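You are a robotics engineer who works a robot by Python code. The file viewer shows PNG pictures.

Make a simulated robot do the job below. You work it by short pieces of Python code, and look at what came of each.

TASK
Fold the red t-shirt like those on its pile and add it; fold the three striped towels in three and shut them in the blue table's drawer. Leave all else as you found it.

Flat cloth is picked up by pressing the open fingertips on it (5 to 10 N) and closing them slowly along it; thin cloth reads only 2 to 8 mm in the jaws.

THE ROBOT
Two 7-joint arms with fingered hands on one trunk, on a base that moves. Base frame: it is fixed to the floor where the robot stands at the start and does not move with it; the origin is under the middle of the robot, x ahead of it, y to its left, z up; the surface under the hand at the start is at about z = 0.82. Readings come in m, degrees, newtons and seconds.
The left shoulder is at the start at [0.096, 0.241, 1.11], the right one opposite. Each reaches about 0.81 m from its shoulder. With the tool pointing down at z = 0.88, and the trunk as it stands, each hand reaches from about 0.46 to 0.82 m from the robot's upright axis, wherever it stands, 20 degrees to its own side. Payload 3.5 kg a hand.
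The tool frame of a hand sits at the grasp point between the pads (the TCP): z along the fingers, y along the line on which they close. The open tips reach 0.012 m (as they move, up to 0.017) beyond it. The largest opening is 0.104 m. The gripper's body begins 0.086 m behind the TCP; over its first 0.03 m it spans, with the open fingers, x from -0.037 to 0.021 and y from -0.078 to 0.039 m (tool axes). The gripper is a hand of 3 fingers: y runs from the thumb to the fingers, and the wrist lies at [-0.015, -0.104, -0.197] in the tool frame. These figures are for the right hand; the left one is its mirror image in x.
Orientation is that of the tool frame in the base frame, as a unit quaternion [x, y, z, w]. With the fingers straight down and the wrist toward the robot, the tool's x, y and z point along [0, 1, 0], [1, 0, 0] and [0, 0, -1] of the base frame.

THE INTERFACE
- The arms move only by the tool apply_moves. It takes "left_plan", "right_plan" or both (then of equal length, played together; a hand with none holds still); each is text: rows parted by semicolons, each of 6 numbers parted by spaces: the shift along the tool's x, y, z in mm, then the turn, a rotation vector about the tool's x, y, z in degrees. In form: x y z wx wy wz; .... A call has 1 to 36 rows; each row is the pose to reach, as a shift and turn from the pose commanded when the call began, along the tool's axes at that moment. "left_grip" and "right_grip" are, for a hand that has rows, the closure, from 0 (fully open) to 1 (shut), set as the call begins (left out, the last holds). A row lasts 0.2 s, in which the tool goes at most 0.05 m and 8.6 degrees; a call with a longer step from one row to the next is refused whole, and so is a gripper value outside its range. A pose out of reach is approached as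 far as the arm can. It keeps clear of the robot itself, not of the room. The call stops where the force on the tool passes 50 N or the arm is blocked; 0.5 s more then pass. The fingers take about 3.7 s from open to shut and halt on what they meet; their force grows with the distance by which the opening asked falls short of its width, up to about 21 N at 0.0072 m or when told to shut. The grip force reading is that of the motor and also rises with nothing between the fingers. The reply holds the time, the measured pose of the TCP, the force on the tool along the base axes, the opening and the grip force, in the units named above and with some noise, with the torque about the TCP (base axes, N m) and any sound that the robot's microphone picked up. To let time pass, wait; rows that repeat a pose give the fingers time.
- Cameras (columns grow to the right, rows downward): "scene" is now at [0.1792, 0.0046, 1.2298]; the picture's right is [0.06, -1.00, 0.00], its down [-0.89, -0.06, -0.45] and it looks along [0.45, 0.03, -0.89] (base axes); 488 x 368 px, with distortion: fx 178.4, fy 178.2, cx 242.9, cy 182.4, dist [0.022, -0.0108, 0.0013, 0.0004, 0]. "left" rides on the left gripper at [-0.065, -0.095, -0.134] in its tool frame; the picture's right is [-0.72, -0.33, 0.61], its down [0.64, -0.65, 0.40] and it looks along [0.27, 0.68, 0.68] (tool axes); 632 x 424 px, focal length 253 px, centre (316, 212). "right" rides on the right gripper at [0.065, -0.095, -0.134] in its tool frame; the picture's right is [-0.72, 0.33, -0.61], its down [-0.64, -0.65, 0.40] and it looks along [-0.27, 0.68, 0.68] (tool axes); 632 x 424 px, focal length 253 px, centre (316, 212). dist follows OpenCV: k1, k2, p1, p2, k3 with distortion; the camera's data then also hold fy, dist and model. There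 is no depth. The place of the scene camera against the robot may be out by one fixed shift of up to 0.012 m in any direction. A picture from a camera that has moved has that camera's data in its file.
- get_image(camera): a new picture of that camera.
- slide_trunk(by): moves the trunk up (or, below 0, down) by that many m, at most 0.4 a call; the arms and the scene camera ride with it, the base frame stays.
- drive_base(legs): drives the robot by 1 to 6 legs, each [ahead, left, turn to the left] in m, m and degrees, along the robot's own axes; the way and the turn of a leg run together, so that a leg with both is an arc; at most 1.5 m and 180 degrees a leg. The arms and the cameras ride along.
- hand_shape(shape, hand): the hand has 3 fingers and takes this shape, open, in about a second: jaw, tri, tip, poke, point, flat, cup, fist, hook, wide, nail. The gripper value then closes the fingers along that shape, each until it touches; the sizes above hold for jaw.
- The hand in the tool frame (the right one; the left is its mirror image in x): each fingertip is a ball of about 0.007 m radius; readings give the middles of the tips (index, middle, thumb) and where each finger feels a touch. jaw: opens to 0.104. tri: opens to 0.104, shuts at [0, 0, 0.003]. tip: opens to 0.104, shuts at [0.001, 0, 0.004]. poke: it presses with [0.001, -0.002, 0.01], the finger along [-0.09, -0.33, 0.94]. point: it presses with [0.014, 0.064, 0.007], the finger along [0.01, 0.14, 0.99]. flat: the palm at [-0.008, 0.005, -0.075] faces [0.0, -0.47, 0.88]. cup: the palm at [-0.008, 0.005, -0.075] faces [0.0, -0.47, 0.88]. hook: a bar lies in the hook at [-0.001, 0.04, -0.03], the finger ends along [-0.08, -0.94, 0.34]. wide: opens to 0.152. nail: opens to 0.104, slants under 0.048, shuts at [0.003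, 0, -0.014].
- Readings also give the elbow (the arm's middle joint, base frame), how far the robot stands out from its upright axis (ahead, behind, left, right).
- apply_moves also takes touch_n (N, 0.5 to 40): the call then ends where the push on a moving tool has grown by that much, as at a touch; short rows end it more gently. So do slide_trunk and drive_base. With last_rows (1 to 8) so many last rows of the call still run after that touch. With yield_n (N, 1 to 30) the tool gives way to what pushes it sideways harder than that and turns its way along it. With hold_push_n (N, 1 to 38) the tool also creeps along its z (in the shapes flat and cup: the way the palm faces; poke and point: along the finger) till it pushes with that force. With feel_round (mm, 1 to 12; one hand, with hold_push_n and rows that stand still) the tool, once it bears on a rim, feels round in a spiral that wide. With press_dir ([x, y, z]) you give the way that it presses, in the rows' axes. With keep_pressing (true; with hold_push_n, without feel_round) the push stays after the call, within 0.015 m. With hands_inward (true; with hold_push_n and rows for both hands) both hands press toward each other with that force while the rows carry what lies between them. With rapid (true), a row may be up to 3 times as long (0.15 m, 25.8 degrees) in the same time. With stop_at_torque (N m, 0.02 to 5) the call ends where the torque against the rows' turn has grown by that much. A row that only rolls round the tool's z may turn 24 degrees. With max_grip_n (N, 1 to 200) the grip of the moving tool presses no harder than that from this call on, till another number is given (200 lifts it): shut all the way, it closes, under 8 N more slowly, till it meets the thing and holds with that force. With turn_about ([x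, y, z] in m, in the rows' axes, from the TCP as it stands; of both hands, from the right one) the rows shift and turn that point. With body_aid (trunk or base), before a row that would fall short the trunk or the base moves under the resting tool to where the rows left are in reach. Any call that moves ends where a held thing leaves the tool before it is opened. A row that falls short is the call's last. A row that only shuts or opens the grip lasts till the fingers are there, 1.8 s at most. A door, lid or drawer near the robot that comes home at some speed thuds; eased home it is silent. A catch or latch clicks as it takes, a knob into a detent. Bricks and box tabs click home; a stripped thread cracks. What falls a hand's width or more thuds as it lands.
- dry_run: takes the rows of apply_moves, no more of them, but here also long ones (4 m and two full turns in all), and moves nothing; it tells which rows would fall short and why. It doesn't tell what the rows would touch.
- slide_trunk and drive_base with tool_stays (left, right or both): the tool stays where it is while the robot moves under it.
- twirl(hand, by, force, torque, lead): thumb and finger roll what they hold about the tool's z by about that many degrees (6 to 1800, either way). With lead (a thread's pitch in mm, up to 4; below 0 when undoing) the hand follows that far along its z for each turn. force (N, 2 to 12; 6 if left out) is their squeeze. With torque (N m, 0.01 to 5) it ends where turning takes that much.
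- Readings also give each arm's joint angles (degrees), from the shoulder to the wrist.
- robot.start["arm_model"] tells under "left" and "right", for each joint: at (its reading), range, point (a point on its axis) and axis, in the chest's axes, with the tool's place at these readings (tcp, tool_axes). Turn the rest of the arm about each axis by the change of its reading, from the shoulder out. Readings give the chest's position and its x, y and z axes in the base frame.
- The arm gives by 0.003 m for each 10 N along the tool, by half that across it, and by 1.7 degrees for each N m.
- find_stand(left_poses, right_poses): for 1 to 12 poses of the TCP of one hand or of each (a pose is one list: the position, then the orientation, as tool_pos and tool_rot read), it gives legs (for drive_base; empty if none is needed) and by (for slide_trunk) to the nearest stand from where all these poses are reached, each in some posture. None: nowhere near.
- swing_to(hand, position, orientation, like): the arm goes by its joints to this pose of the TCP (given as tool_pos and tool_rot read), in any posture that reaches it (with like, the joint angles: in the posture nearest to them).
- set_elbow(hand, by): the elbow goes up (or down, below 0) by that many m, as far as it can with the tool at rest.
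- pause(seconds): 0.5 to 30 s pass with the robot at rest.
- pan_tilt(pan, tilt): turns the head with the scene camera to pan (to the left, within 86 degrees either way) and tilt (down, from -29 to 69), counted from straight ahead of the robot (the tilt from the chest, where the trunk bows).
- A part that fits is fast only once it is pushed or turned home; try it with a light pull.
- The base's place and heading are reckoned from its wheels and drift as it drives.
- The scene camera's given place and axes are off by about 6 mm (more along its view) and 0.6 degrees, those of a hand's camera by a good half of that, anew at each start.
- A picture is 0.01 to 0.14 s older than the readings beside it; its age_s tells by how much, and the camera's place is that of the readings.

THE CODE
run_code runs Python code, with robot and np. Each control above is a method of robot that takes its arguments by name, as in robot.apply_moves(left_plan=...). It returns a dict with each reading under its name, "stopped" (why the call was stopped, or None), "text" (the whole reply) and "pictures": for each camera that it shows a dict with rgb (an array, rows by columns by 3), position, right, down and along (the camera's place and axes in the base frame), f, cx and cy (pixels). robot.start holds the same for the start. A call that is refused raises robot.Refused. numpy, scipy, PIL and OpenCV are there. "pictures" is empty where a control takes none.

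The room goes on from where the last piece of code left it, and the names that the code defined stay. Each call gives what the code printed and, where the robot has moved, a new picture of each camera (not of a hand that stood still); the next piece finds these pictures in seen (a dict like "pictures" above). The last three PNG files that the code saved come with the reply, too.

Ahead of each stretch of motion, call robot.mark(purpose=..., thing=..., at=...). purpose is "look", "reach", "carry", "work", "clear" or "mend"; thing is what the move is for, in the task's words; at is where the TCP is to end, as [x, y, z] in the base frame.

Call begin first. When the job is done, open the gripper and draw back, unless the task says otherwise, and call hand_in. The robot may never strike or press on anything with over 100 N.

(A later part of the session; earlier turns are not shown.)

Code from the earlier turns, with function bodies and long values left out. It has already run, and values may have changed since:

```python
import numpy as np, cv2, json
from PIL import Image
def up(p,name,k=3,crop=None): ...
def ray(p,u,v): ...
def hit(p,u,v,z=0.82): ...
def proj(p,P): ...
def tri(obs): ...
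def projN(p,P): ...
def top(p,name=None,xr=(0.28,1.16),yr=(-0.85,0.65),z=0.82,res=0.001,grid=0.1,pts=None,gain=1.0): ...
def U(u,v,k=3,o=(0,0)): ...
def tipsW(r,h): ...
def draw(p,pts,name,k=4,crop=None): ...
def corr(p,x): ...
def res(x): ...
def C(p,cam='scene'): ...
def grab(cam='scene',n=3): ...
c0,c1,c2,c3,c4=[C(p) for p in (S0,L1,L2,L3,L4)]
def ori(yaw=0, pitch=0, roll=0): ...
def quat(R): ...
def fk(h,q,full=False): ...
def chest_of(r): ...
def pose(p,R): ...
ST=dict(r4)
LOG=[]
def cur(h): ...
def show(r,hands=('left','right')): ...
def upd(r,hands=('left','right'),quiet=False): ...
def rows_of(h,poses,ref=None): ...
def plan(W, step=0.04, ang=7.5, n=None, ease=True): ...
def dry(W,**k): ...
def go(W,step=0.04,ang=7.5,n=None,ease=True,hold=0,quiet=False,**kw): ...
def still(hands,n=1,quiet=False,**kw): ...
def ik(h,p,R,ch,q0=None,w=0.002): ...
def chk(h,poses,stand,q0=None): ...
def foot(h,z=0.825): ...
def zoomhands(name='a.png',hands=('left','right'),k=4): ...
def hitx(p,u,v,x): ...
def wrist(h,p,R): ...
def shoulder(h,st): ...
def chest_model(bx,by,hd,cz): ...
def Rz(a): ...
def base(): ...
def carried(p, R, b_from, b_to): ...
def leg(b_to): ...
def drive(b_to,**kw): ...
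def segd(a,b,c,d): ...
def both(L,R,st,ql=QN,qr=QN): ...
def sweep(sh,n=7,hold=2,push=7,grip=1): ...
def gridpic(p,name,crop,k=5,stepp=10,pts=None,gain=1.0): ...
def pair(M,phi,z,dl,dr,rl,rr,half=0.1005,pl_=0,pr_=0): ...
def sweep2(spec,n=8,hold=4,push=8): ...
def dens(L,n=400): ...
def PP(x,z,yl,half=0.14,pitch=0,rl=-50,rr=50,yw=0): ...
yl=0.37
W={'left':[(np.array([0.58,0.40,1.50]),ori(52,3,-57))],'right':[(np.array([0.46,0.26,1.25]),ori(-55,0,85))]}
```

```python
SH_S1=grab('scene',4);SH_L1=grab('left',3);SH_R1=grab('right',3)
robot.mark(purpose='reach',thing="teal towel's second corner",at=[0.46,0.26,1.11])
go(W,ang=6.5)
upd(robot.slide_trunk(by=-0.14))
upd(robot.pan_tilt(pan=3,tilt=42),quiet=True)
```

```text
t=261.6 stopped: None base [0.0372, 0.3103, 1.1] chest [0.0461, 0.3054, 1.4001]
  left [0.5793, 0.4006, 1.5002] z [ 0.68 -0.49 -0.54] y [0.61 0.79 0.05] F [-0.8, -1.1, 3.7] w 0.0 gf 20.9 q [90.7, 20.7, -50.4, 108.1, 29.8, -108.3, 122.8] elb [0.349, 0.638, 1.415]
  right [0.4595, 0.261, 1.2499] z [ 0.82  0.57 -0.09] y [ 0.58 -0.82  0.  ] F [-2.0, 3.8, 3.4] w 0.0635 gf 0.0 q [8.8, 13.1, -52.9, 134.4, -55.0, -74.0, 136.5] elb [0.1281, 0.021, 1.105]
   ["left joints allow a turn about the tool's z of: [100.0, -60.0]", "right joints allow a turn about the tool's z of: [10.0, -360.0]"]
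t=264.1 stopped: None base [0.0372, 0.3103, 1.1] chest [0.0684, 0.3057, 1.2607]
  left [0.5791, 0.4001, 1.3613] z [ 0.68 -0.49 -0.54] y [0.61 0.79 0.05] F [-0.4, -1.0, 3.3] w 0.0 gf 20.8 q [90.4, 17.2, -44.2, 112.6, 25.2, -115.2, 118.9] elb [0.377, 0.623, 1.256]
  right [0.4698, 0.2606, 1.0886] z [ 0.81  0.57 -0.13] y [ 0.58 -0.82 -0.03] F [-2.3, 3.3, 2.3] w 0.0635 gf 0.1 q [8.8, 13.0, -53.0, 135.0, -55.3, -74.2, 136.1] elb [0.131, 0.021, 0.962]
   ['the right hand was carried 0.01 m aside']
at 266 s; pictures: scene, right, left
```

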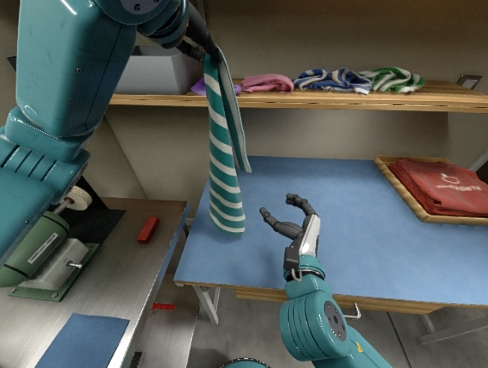

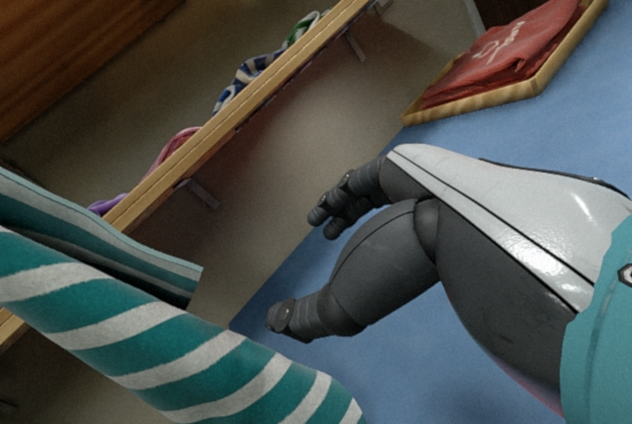

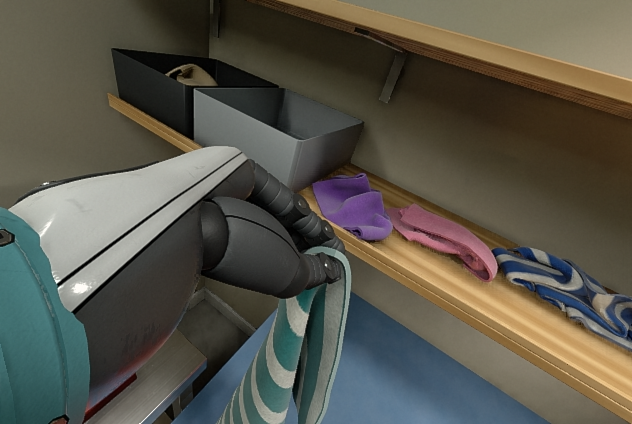

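```python
fr=[C(robot.get_image(camera='right')['pictures']['right'],'right') for i in range(8)]
Image.fromarray(np.hstack([f['rgb'][200:400,120:260] for f in fr])).save('seq.png')
b1=grab('scene',2);b2=grab('right',2)
gridpic(b1,'s.png',crop=(180,30,330,260),k=5,gain=1.5);gridpic(b2,'r.png',crop=(0,150,400,424),k=3,gain=1.5,stepp=20)
```

```text
at 269 s; pictures: seq.png, s.png, r.png
```

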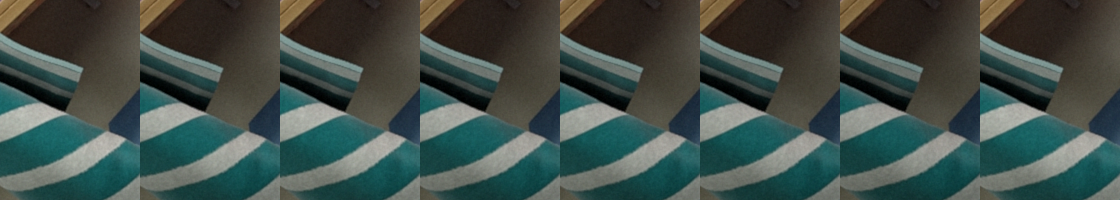

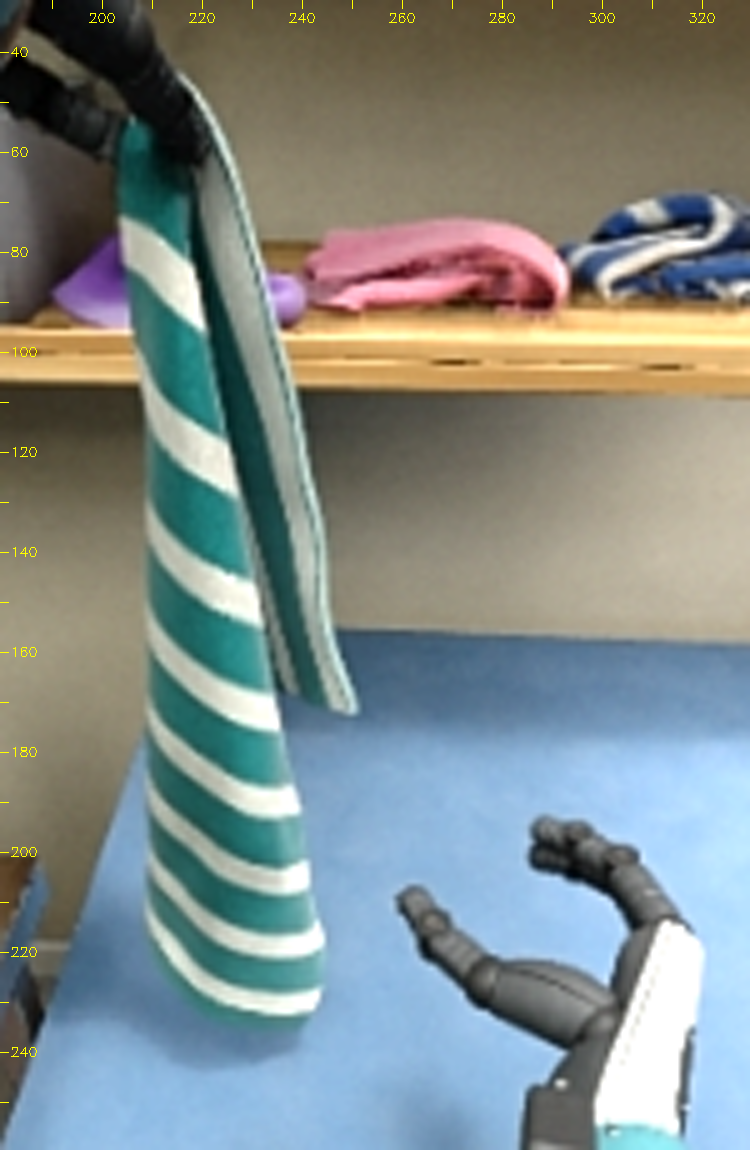

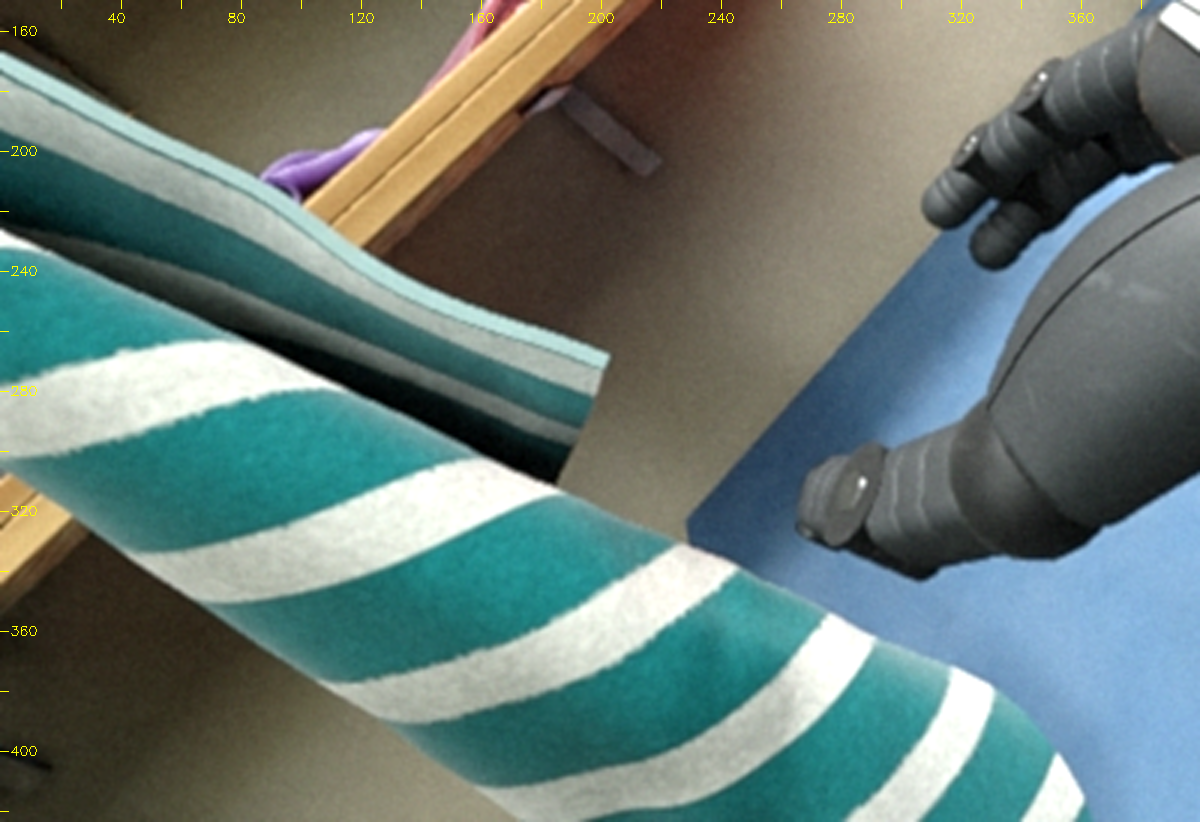

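```python
P=[]
for s_,r_ in [((355,712),(607,360)),((330,711),(596,396)),((298,696),(581,430)),((285,692),(574,448))]:
    X,e=tri([(b1,*U(*s_,5,(180,30))),(b2,*U(*r_,3,(0,150)))]);P.append(X);print(np.round(X,3),e)
for X in P[1:]:
    d=X-P[0];print(np.linalg.norm(d).round(3),np.degrees(np.arctan2(d[1],d[0])).round(),d[2].round(3))
# edge curve
dR=dens([U(*q,3,(0,150)) for q in [(0,60),(130,125),(260,187),(330,235),(420,290),(520,327),(607,360)]])
for q in [(290,360),(305,450),(322,540),(330,610),(340,660),(355,712)]:
    o,d=ray(b1,*U(*q,5,(180,30)));ts=np.arange(0.28,0.6,0.001)
    e=[np.min(np.linalg.norm(dR-proj(b2,o+d*t),axis=1)) for t in ts];i=np.argmin(e);print(q,np.round(o+d*ts[i],3),round(e[i],1))
print(np.array(tipsW(ST,'right')).round(3))
gridpic(b1,'s.png',crop=(180,130,330,260),k=6,gain=1.5,pts=list(tipsW(ST,'right'))+P)
```

```text
[0.555 0.325 1.116] [array([ 0.3, -0.2]), array([-0.3,  1.1])]
[0.565 0.339 1.109] [array([ 0.4, -0.2]), array([-0.4,  1.4])]
[0.592 0.358 1.098] [array([ 0.4, -0.2]), array([-0.3,  1.2])]
[0.601 0.367 1.093] [array([ 0.2, -0.1]), array([-0.2,  0.7])]
0.018 53.0 -0.008
0.052 42.0 -0.019
0.066 43.0 -0.024
(290, 360) [0.599 0.36  1.276] 3.3
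(305, 450) [0.583 0.353 1.243] 0.2
(322, 540) [0.573 0.345 1.204] 0.1
(330, 610) [0.562 0.34  1.173] 0.2
(340, 660) [0.574 0.335 1.135] 0.2
(355, 712) [0.555 0.326 1.116] 2.2
[[0.496 0.232 1.093]
 [0.494 0.231 1.076]
 [0.45  0.294 1.089]]
at 269 s; pictures: s.png
```

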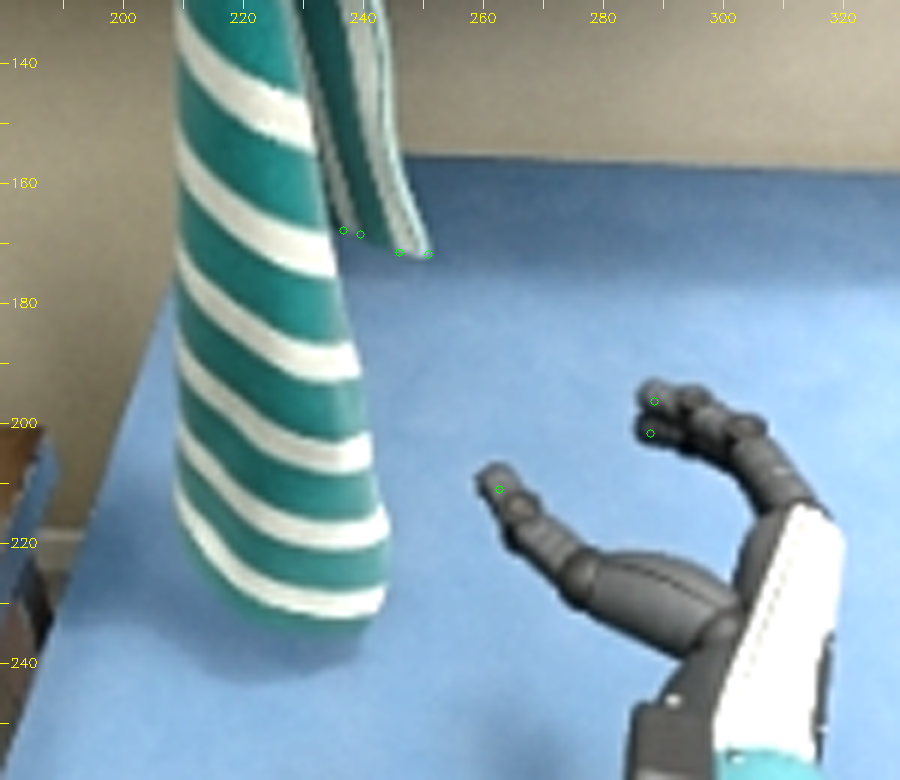

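```python
for s_,r_ in [((237,485),(20,240)),((260,605),(280,365)),((278,712),(510,475)),((300,800),(705,555)),((310,878),(850,625)),((323,938),(970,680))]:
    X,e=tri([(b1,*U(*s_,5,(180,30))),(b2,*U(*r_,3,(0,150)))]);print(np.round(X,3),e)
Rg=ori(-45,0,80);G=np.array([0.567,0.338,1.129])
W={'right':[(G-Rg[:,2]*0.055+Rg[:,1]*0.004,Rg),(G,Rg)]};dry(W)
```

```text
[0.565 0.381 1.234] [array([ 0.2, -0.1]), array([-0.4,  0.7])]
[0.559 0.373 1.176] [array([ 0.2, -0.1]), array([-0.2,  0.6])]
[0.556 0.366 1.114] [array([ 0.2, -0.2]), array([-0.2,  0.9])]
[0.556 0.356 1.05 ] [array([ 0.1, -0.1]), array([-0. ,  0.4])]
[0.55  0.349 0.991] [array([ 0.5, -0.5]), array([0.1, 2.2])]
[0.549 0.342 0.933] [array([ 0.3, -0.4]), array([0.4, 1.7])]
5 rows; every row is in reach
right fingertips at the last pose, as now bent (base frame): [[0.597, 0.314, 1.134], [0.595, 0.312, 1.118], [0.542, 0.367, 1.129]]
at 269 s; pictures: scene
```

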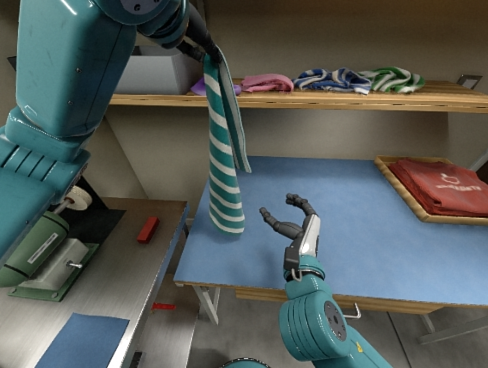

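```python
Rg=ori(-42,0,80);G=np.array([0.567,0.338,1.129])+Rg[:,1]*0.004
robot.mark(purpose='reach',thing="teal towel's second corner",at=list(G))
go({'right':[(G-Rg[:,2]*0.055,Rg),(G,Rg)]},step=0.02,right_grip=0.7)
zoomhands('z.png',('right',),4)
p=grab('scene',2);gridpic(p,'s.png',crop=(200,120,300,220),k=8,gain=1.5)
```

```text
t=270.8 stopped: None base [0.0372, 0.3103, 1.1] chest [0.0689, 0.3058, 1.261]
  right [0.5697, 0.3349, 1.1295] z [ 0.66  0.73 -0.17] y [ 0.74 -0.67 -0.01] F [-2.8, 3.1, 3.0] w 0.0302 gf 0.1 q [32.6, 8.1, -49.0, 118.4, -28.6, -68.8, 129.4] elb [0.251, 0.048, 1.001]
   ["right joints allow a turn about the tool's z of: [50.0, -360.0]"]
at 271 s; pictures: scene, right, z.png, s.png
```

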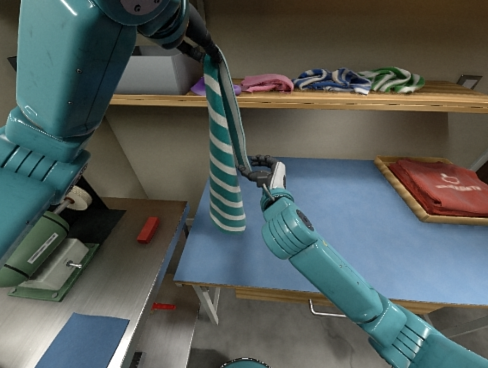

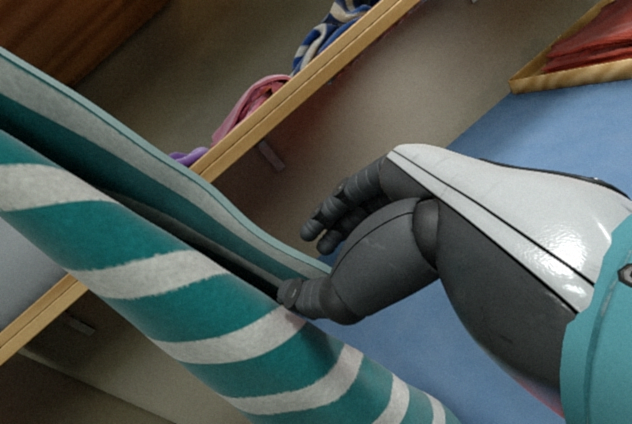

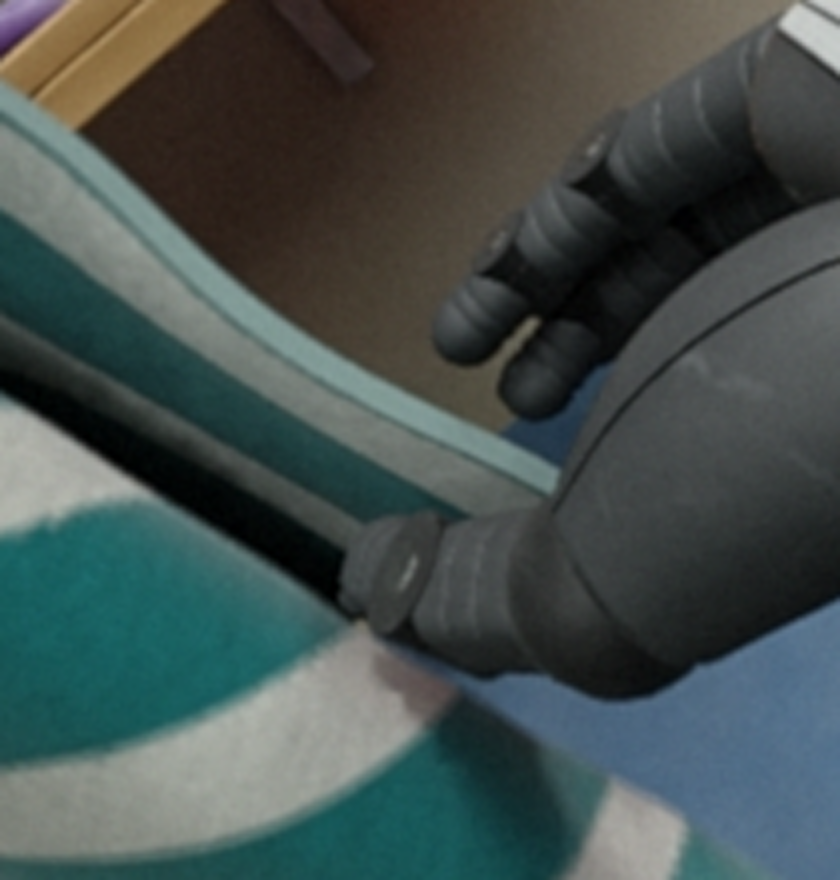

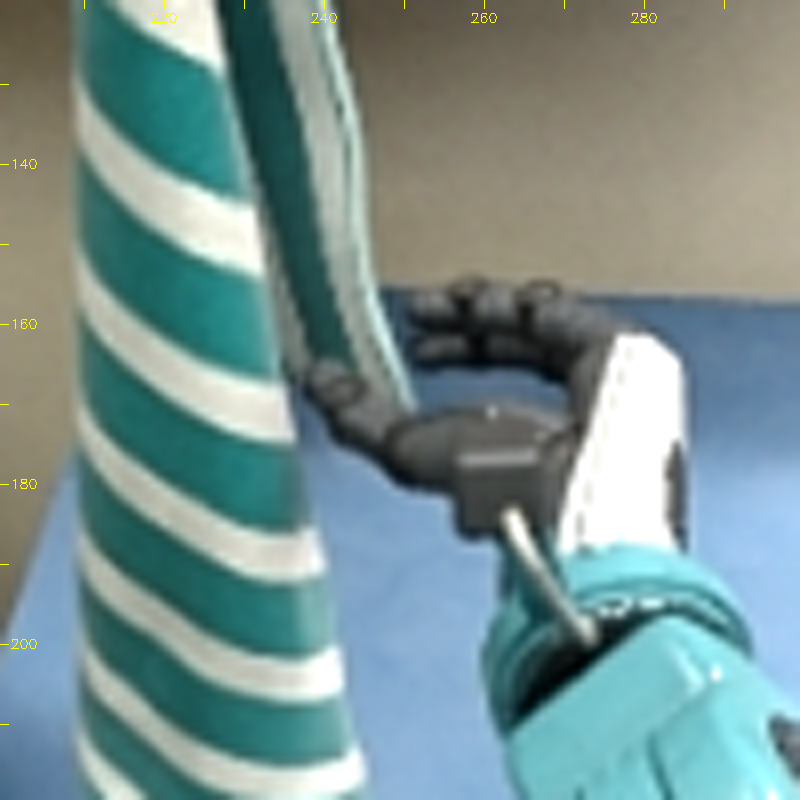

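```python
still(['right'],1,right_grip=1)
zoomhands('z.png',('right',),4)
st=(*base(),1.261)
ql,qr=ST['left_joint angles'],ST['right_joint angles']
for x,z,pt,r in [(0.66,1.36,15,40),(0.755,1.33,20,40),(0.6,1.18,10,35),(0.43,1.0,-5,35),(0.57,0.86,-15,35)]:
    ql,qr=both(*PP(x,z,yl,half=0.13,pitch=pt,rl=-58,rr=r),st,ql,qr)
```

```text
t=273.4 stopped: None base [0.0372, 0.3103, 1.1] chest [0.0689, 0.3058, 1.261]
  right [0.5695, 0.3347, 1.1294] z [ 0.66  0.73 -0.17] y [ 0.74 -0.67 -0.01] F [-2.7, 3.2, 3.2] w 0.0 gf 20.9 q [32.6, 8.2, -49.0, 118.5, -28.5, -68.8, 129.3] elb [0.251, 0.048, 1.001]
   ['left_mean force: [-0.42, -0.88, 3.51]', 'right_mean force: [-2.73, 3.2, 3.0]', "right joints allow a turn about the tool's z of: [50.0, -360.0]"]
(np.float64(0.0372), np.float64(0.3103), np.float64(1.1), 1.261) L 0.0 [ 78  22  -7  77  67 -80  36] [0.36 0.67 1.2 ] R 0.0 [ 86  13 -22  83  48 -87  48] [0.4  0.02 1.23] gap 0.260
(np.float64(0.0372), np.float64(0.3103), np.float64(1.1), 1.261) L 0.0 [ 89  15  -7  41  69 -67   8] [0.38 0.63 1.25] R 0.0 [ 89   9 -23  57  47 -67  30] [0.4  0.04 1.25] gap 0.260
(np.float64(0.0372), np.float64(0.3103), np.float64(1.1), 1.261) L 0.0 [ 44  22   3 102  67 -78  35] [0.28 0.67 1.06] R 0.0 [ 58  20 -24 111  41 -87  54] [ 0.34 -0.02  1.1 ] gap 0.260
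(np.float64(0.0372), np.float64(0.3103), np.float64(1.1), 1.261) L 0.0 [  0  18  15 126  68 -79  30] [0.09 0.65 0.97] R 0.0 [ 20  29 -27 138  32 -85  65] [ 0.19 -0.06  1.  ] gap 0.260
(np.float64(0.0372), np.float64(0.3103), np.float64(1.1), 1.261) L 0.0 [ 27  13   4  70  63 -70  10] [0.22 0.62 0.99] R 0.0 [ 33  18 -30  84  42 -64  42] [ 0.26 -0.    1.01] gap 0.260
at 274 s; pictures: scene, right, z.png
```

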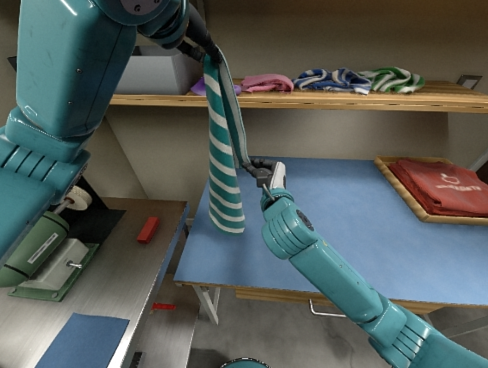

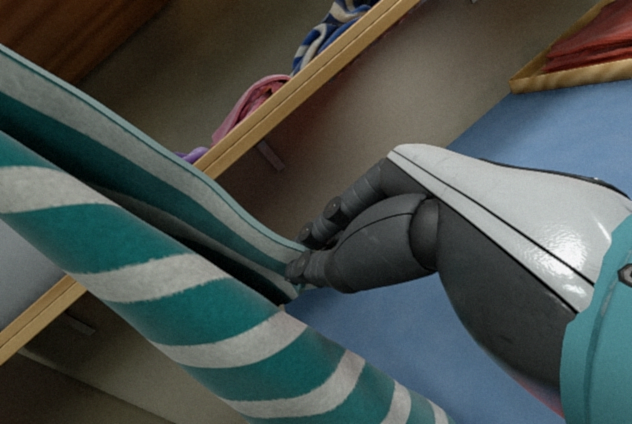

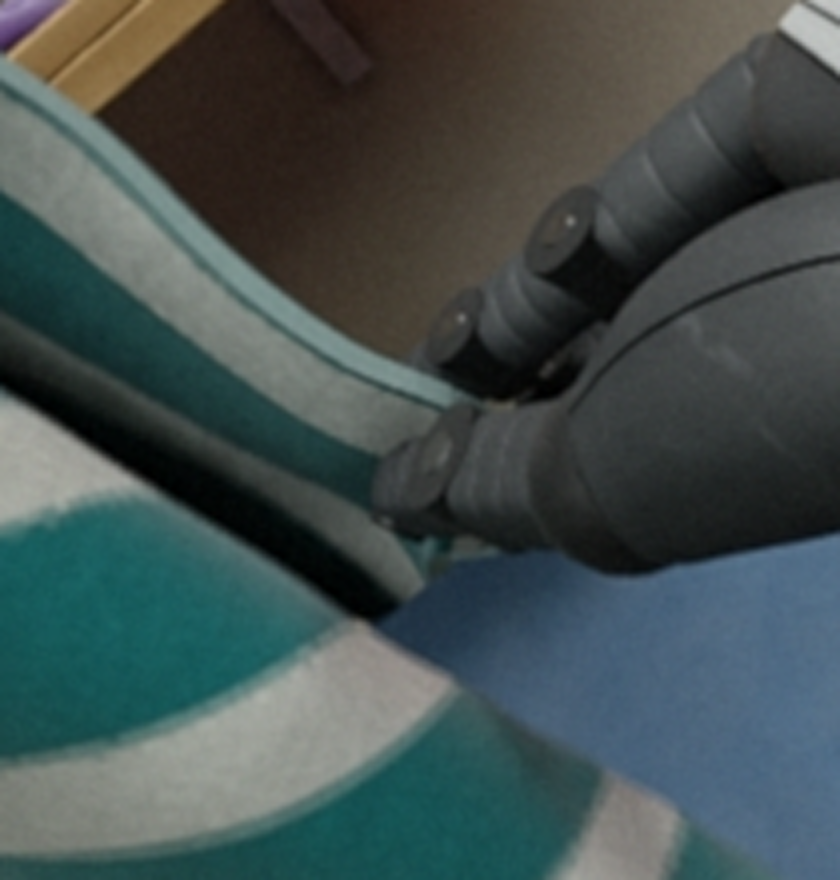

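```python
L,R=PP(0.72,1.36,yl,half=0.126,pitch=15,rl=-58,rr=38)
robot.mark(purpose='work',thing='teal striped towel (spread it)',at=list(R[0]))
W={'left':[(np.array([0.63,0.455,1.37]),ori(26,9,-58)),L],'right':[(np.array([0.635,0.275,1.255]),ori(-21,7,60)),R]}
r=dry(W)
if 'every row is in reach' in r['text']: go(W,step=0.028,ang=6,hold=2)
```

```text
9 rows; every row is in reach
left fingertips at the last pose, as now bent (base frame): [[0.724, 0.487, 1.365], [0.727, 0.498, 1.35], [0.715, 0.494, 1.355]]
right fingertips at the last pose, as now bent (base frame): [[0.725, 0.254, 1.363], [0.726, 0.238, 1.351], [0.712, 0.248, 1.355]]
t=277.4 stopped: None base [0.0372, 0.3103, 1.1] chest [0.0688, 0.3058, 1.2612]
  left [0.7195, 0.4938, 1.361] z [ 0.13 -0.85 -0.51] y [ 0.97 -0.    0.26] F [-0.9, -3.8, 6.1] w 0.0 gf 21.2 q [90.3, 22.4, -22.9, 49.4, 79.3, -67.9, 22.6] elb [0.366, 0.657, 1.263]
  right [0.7194, 0.2457, 1.3614] z [ 0.21  0.61 -0.76] y [0.96 0.   0.27] F [-0.8, 4.1, -0.2] w 0.0 gf 21.0 q [97.8, 14.7, -39.9, 58.4, 59.3, -69.9, 42.0] elb [0.39, 0.013, 1.296]
   ['left_mean force: [-0.87, -3.59, 6.06]', 'right_mean force: [-0.83, 3.97, -0.01]', "left joints allow a turn about the tool's z of: [30.0, -50.0]", "right joints allow a turn about the tool's z of: [50.0, -50.0]"]
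at 278 s; pictures: scene, right, left
```

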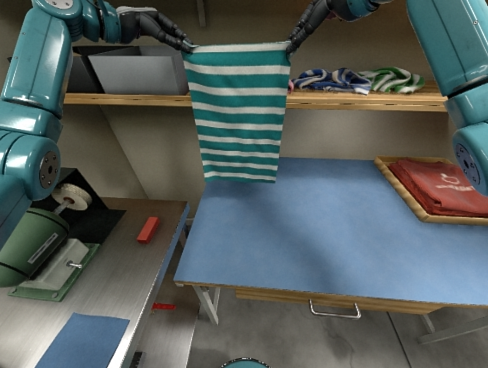

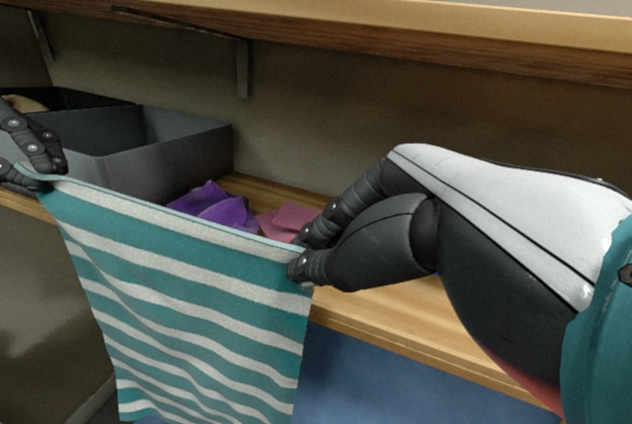

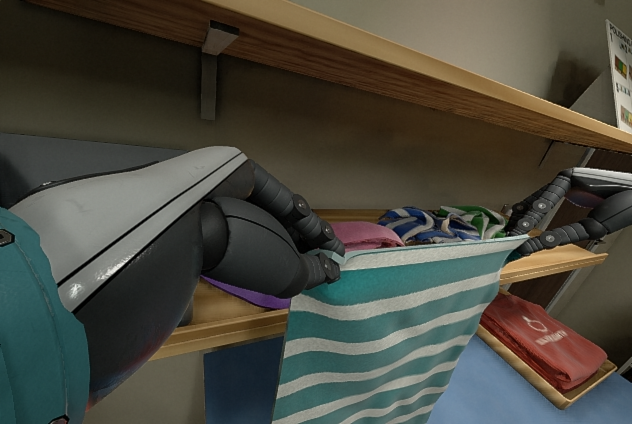

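```python
fr=[C(robot.get_image(camera='scene')['pictures']['scene'],'scene') for i in range(8)]
Image.fromarray(cv2.resize(np.hstack([f['rgb'][30:200,170:310] for f in fr]),None,fx=1.7,fy=1.7,interpolation=cv2.INTER_CUBIC)).save('seq.png')
b1=grab('scene',2);b2=grab('right',1);b3=grab('left',1)
gridpic(b1,'s.png',crop=(160,20,320,200),k=6,gain=1.5);up(b2,'r.png',2)
```

```text
at 283 s; pictures: seq.png, s.png, r.png
```

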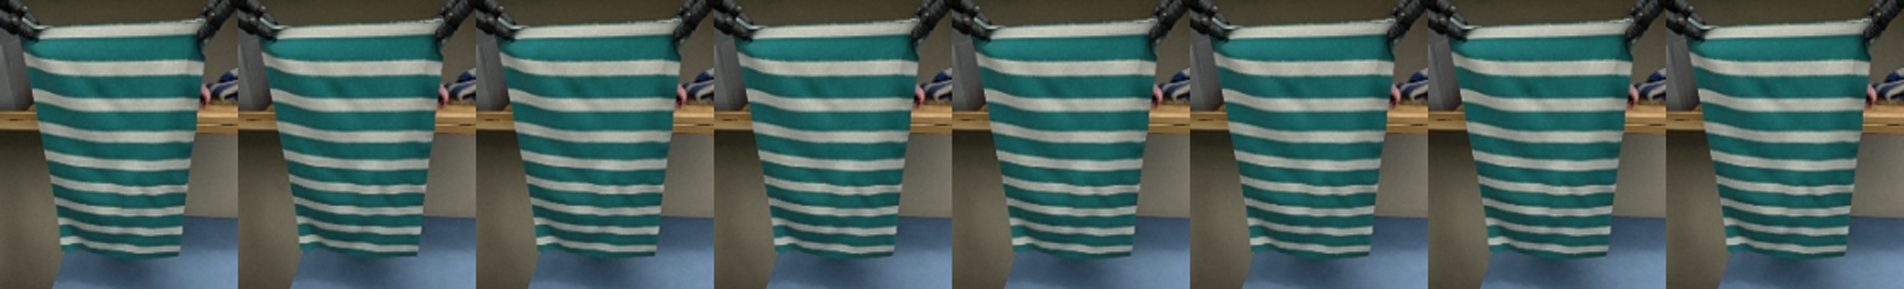

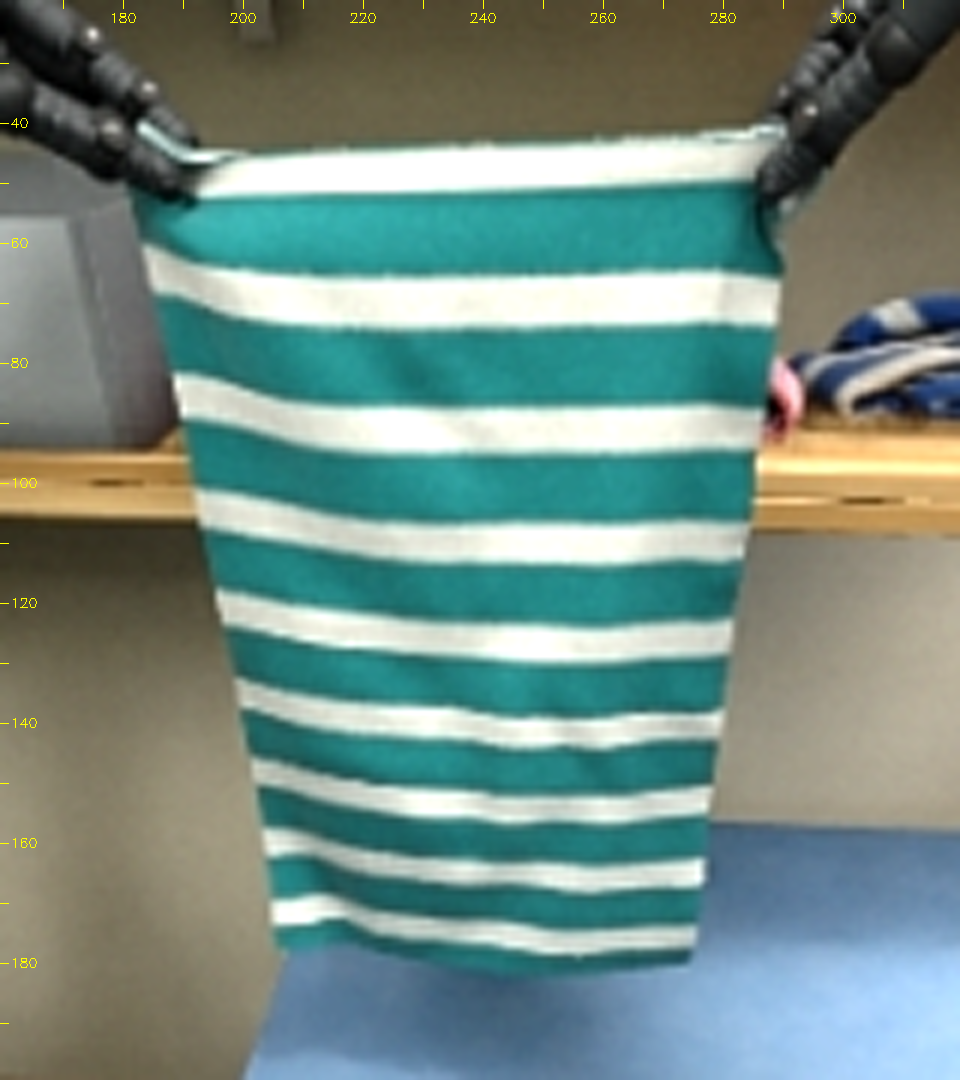

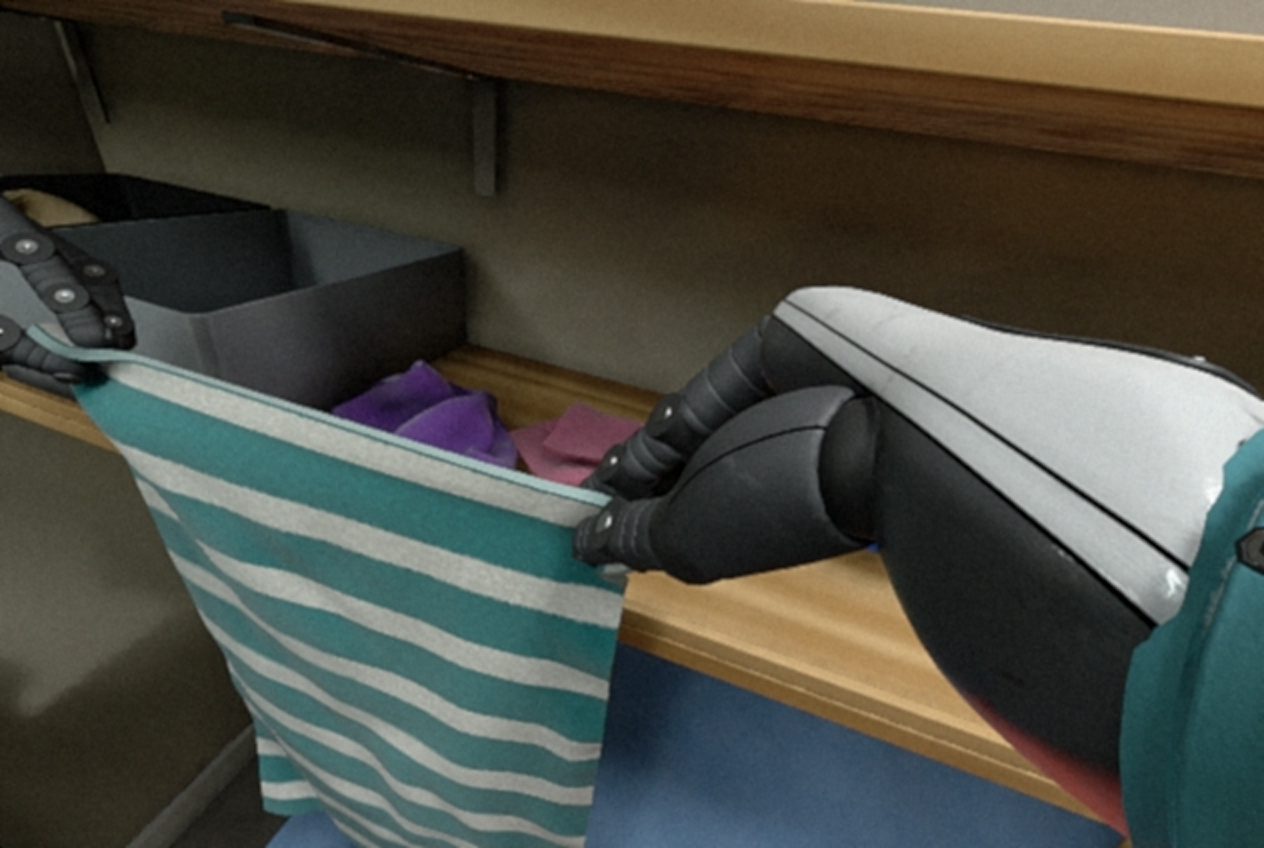

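```python
o_=(160,20)
print(tri([(b1,*U(277,952,6,o_)),(b2,*U(265,812,2))]))
for s_,r_ in [((781,280),(624,592)),((776,325),(617,630)),((765,407),(610,680)),((748,520),(603,745)),((735,620),(594,788))]:
    X,e=tri([(b1,*U(*s_,6,o_)),(b2,*U(*r_,2))]);print(np.round(X,3),e)
for x in (0.70,0.72,0.74):
    print(x,[np.round(hitx(b1,*U(*q,6,o_),x),3) for q in [(277,952),(690,965),(500,975),(480,143),(480,277),(500,937)]])
```

```text
(array([0.7108, 0.504 , 0.9515]), [array([-0.1, -0. ]), array([0.1, 0.2])])
[0.729 0.24  1.322] [array([-0.3, -0.2]), array([0.8, 0.7])]
[0.724 0.24  1.306] [array([-0.1, -0.1]), array([0.3, 0.2])]
[0.723 0.239 1.275] [array([-0., -0.]), array([0.1, 0.1])]
[0.723 0.238 1.226] [array([0.4, 0.1]), array([-0.9, -0.8])]
[0.727 0.238 1.176] [array([-0.1, -0. ]), array([0.2, 0.2])]
0.7 [array([0.7  , 0.5  , 0.961]), array([0.7  , 0.238, 0.964]), array([0.7  , 0.357, 0.949]), array([0.7  , 0.363, 1.369]), array([0.7  , 0.363, 1.326]), array([0.7  , 0.357, 0.981])]
0.72 [array([0.72 , 0.507, 0.943]), array([0.72 , 0.235, 0.947]), array([0.72 , 0.359, 0.931]), array([0.72 , 0.364, 1.367]), array([0.72 , 0.365, 1.323]), array([0.72 , 0.358, 0.964])]
0.74 [array([0.74 , 0.514, 0.926]), array([0.74 , 0.232, 0.929]), array([0.74 , 0.36 , 0.913]), array([0.74 , 0.366, 1.366]), array([0.74 , 0.367, 1.32 ]), array([0.74 , 0.36 , 0.947])]
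at 283 s; pictures: none, as the robot has not moved
```

```python
top(b1,'t.png',xr=(0.3,1.1),yr=(-0.5,0.65),res=0.001,gain=1.2)
```

```text
at 283 s; pictures: t.png
```

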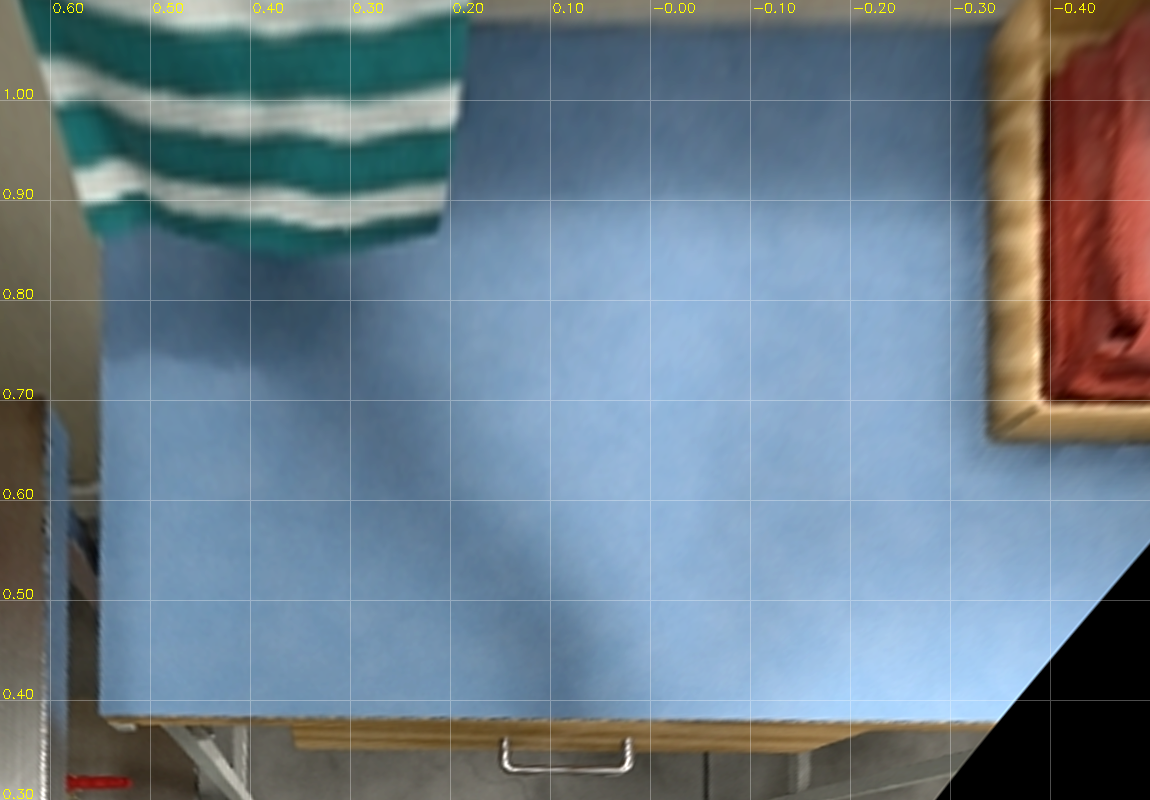

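```python
yl=0.398
def path(pts,yl,half,rl=-58,rr=38):
    W={'left':[],'right':[]}
    for x,z,pt in pts:
        L,R=PP(x,z,yl,half=half,pitch=pt,rl=rl,rr=rr);W['left'].append(L);W['right'].append(R)
    return W
W=path([(0.716,1.262,15),(0.675,1.226,14),(0.60,1.176,12),(0.51,1.082,6),(0.435,1.0,0)],yl,0.1222)
robot.mark(purpose='work',thing='teal striped towel (lay it down and fold the first third)',at=list(W['right'][-1][0]))
r=dry(W,step=0.025)
if 'every row is in reach' in r['text']:
    go(W,step=0.025)
    b1=grab('scene',3);top(b1,'t.png',xr=(0.3,0.9),yr=(0.1,0.7),res=0.0006,gain=1.2,grid=0.05)
```

```text
21 rows; every row is in reach
left fingertips at the last pose, as now bent (base frame): [[0.438, 0.515, 1.005], [0.439, 0.525, 0.988], [0.428, 0.521, 0.997]]
right fingertips at the last pose, as now bent (base frame): [[0.44, 0.286, 1.001], [0.438, 0.27, 0.989], [0.427, 0.28, 0.997]]
t=287.6 stopped: stopped in row 20 (left hand): the arm was blocked (forearm on something outside); the commanded pose is now the measured one base [0.0372, 0.3103, 1.1] chest [0.0694, 0.3049, 1.2603]
  left [0.4649, 0.5204, 1.0343] z [ 0.02 -0.85 -0.53] y [1.   0.   0.04] F [-0.5, -2.2, 5.6] w 0.0 gf 21.1 q [1.3, 48.5, 1.2, 120.4, 84.3, -47.8, 33.0] elb [0.095, 0.773, 1.058]
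  right [0.4661, 0.2758, 1.0333] z [ 0.04  0.62 -0.78] y [ 1.   -0.01  0.05] F [-0.8, 2.3, 0.5] w 0.0 gf 21.1 q [41.7, 38.1, -50.7, 133.2, 28.5, -71.1, 85.6] elb [0.262, -0.099, 1.068]
   ["left joints allow a turn about the tool's z of: [190.0, -150.0]", "right joints allow a turn about the tool's z of: [90.0, -50.0]", 'the left forearm leant on something, up to 17 N', 'stops so far: 1', 'stopped in row 20 (left hand): the arm was blocked (forearm on something outside); the commanded pose is now the measured one']
at 289 s; pictures: scene, right, left, t.png
```

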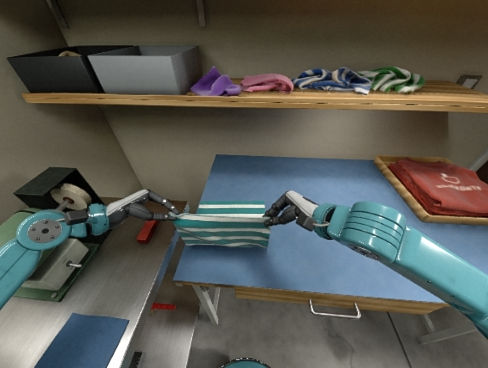

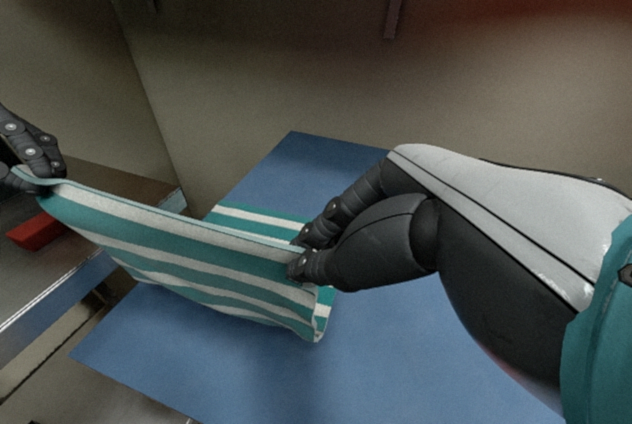

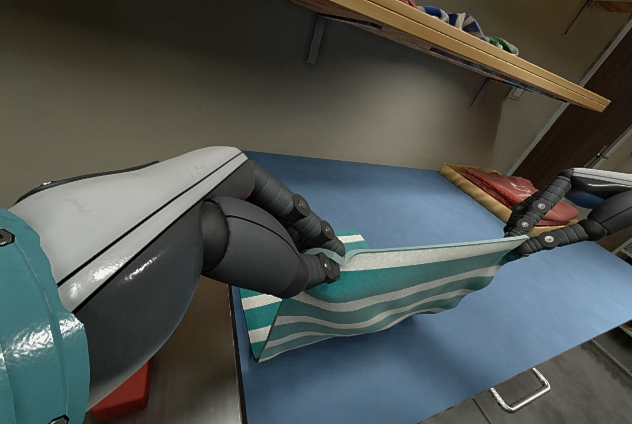

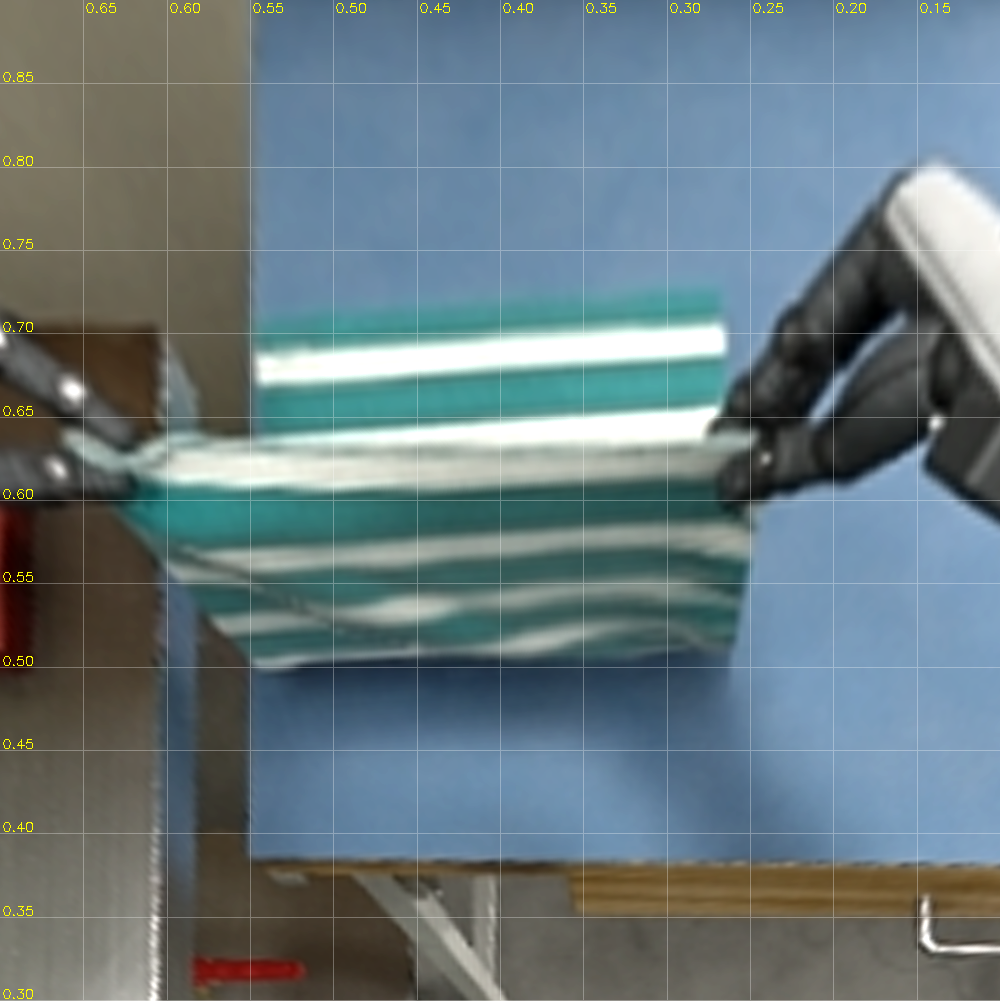

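```python
robot.mark(purpose='look',thing='what the left forearm touched',at=list(cur('left')[0]))
upd(robot.pan_tilt(pan=70,tilt=40))
k1=grab('scene',3);up(k1,'a.png',3);up(SH_S1,'b.png',3)
```

```text
t=291.1 stopped: None base [0.0372, 0.3103, 1.1] chest [0.0693, 0.3049, 1.2603]
  left [0.4648, 0.5203, 1.0344] z [ 0.02 -0.85 -0.53] y [1.   0.   0.04] F [-0.4, -1.8, 5.6] w 0.0 gf 21.4 q [1.3, 48.6, 1.2, 120.4, 84.3, -47.9, 33.0] elb [0.095, 0.773, 1.058]
  right [0.466, 0.2757, 1.0334] z [ 0.04  0.62 -0.78] y [ 1.   -0.01  0.05] F [-0.7, 2.2, 0.6] w 0.0 gf 21.2 q [41.6, 38.1, -50.7, 133.2, 28.5, -71.2, 85.6] elb [0.262, -0.099, 1.068]
   ['the left forearm leant on something, up to 7 N', 'stops so far: 1']
at 291 s; pictures: scene, a.png, b.png
```

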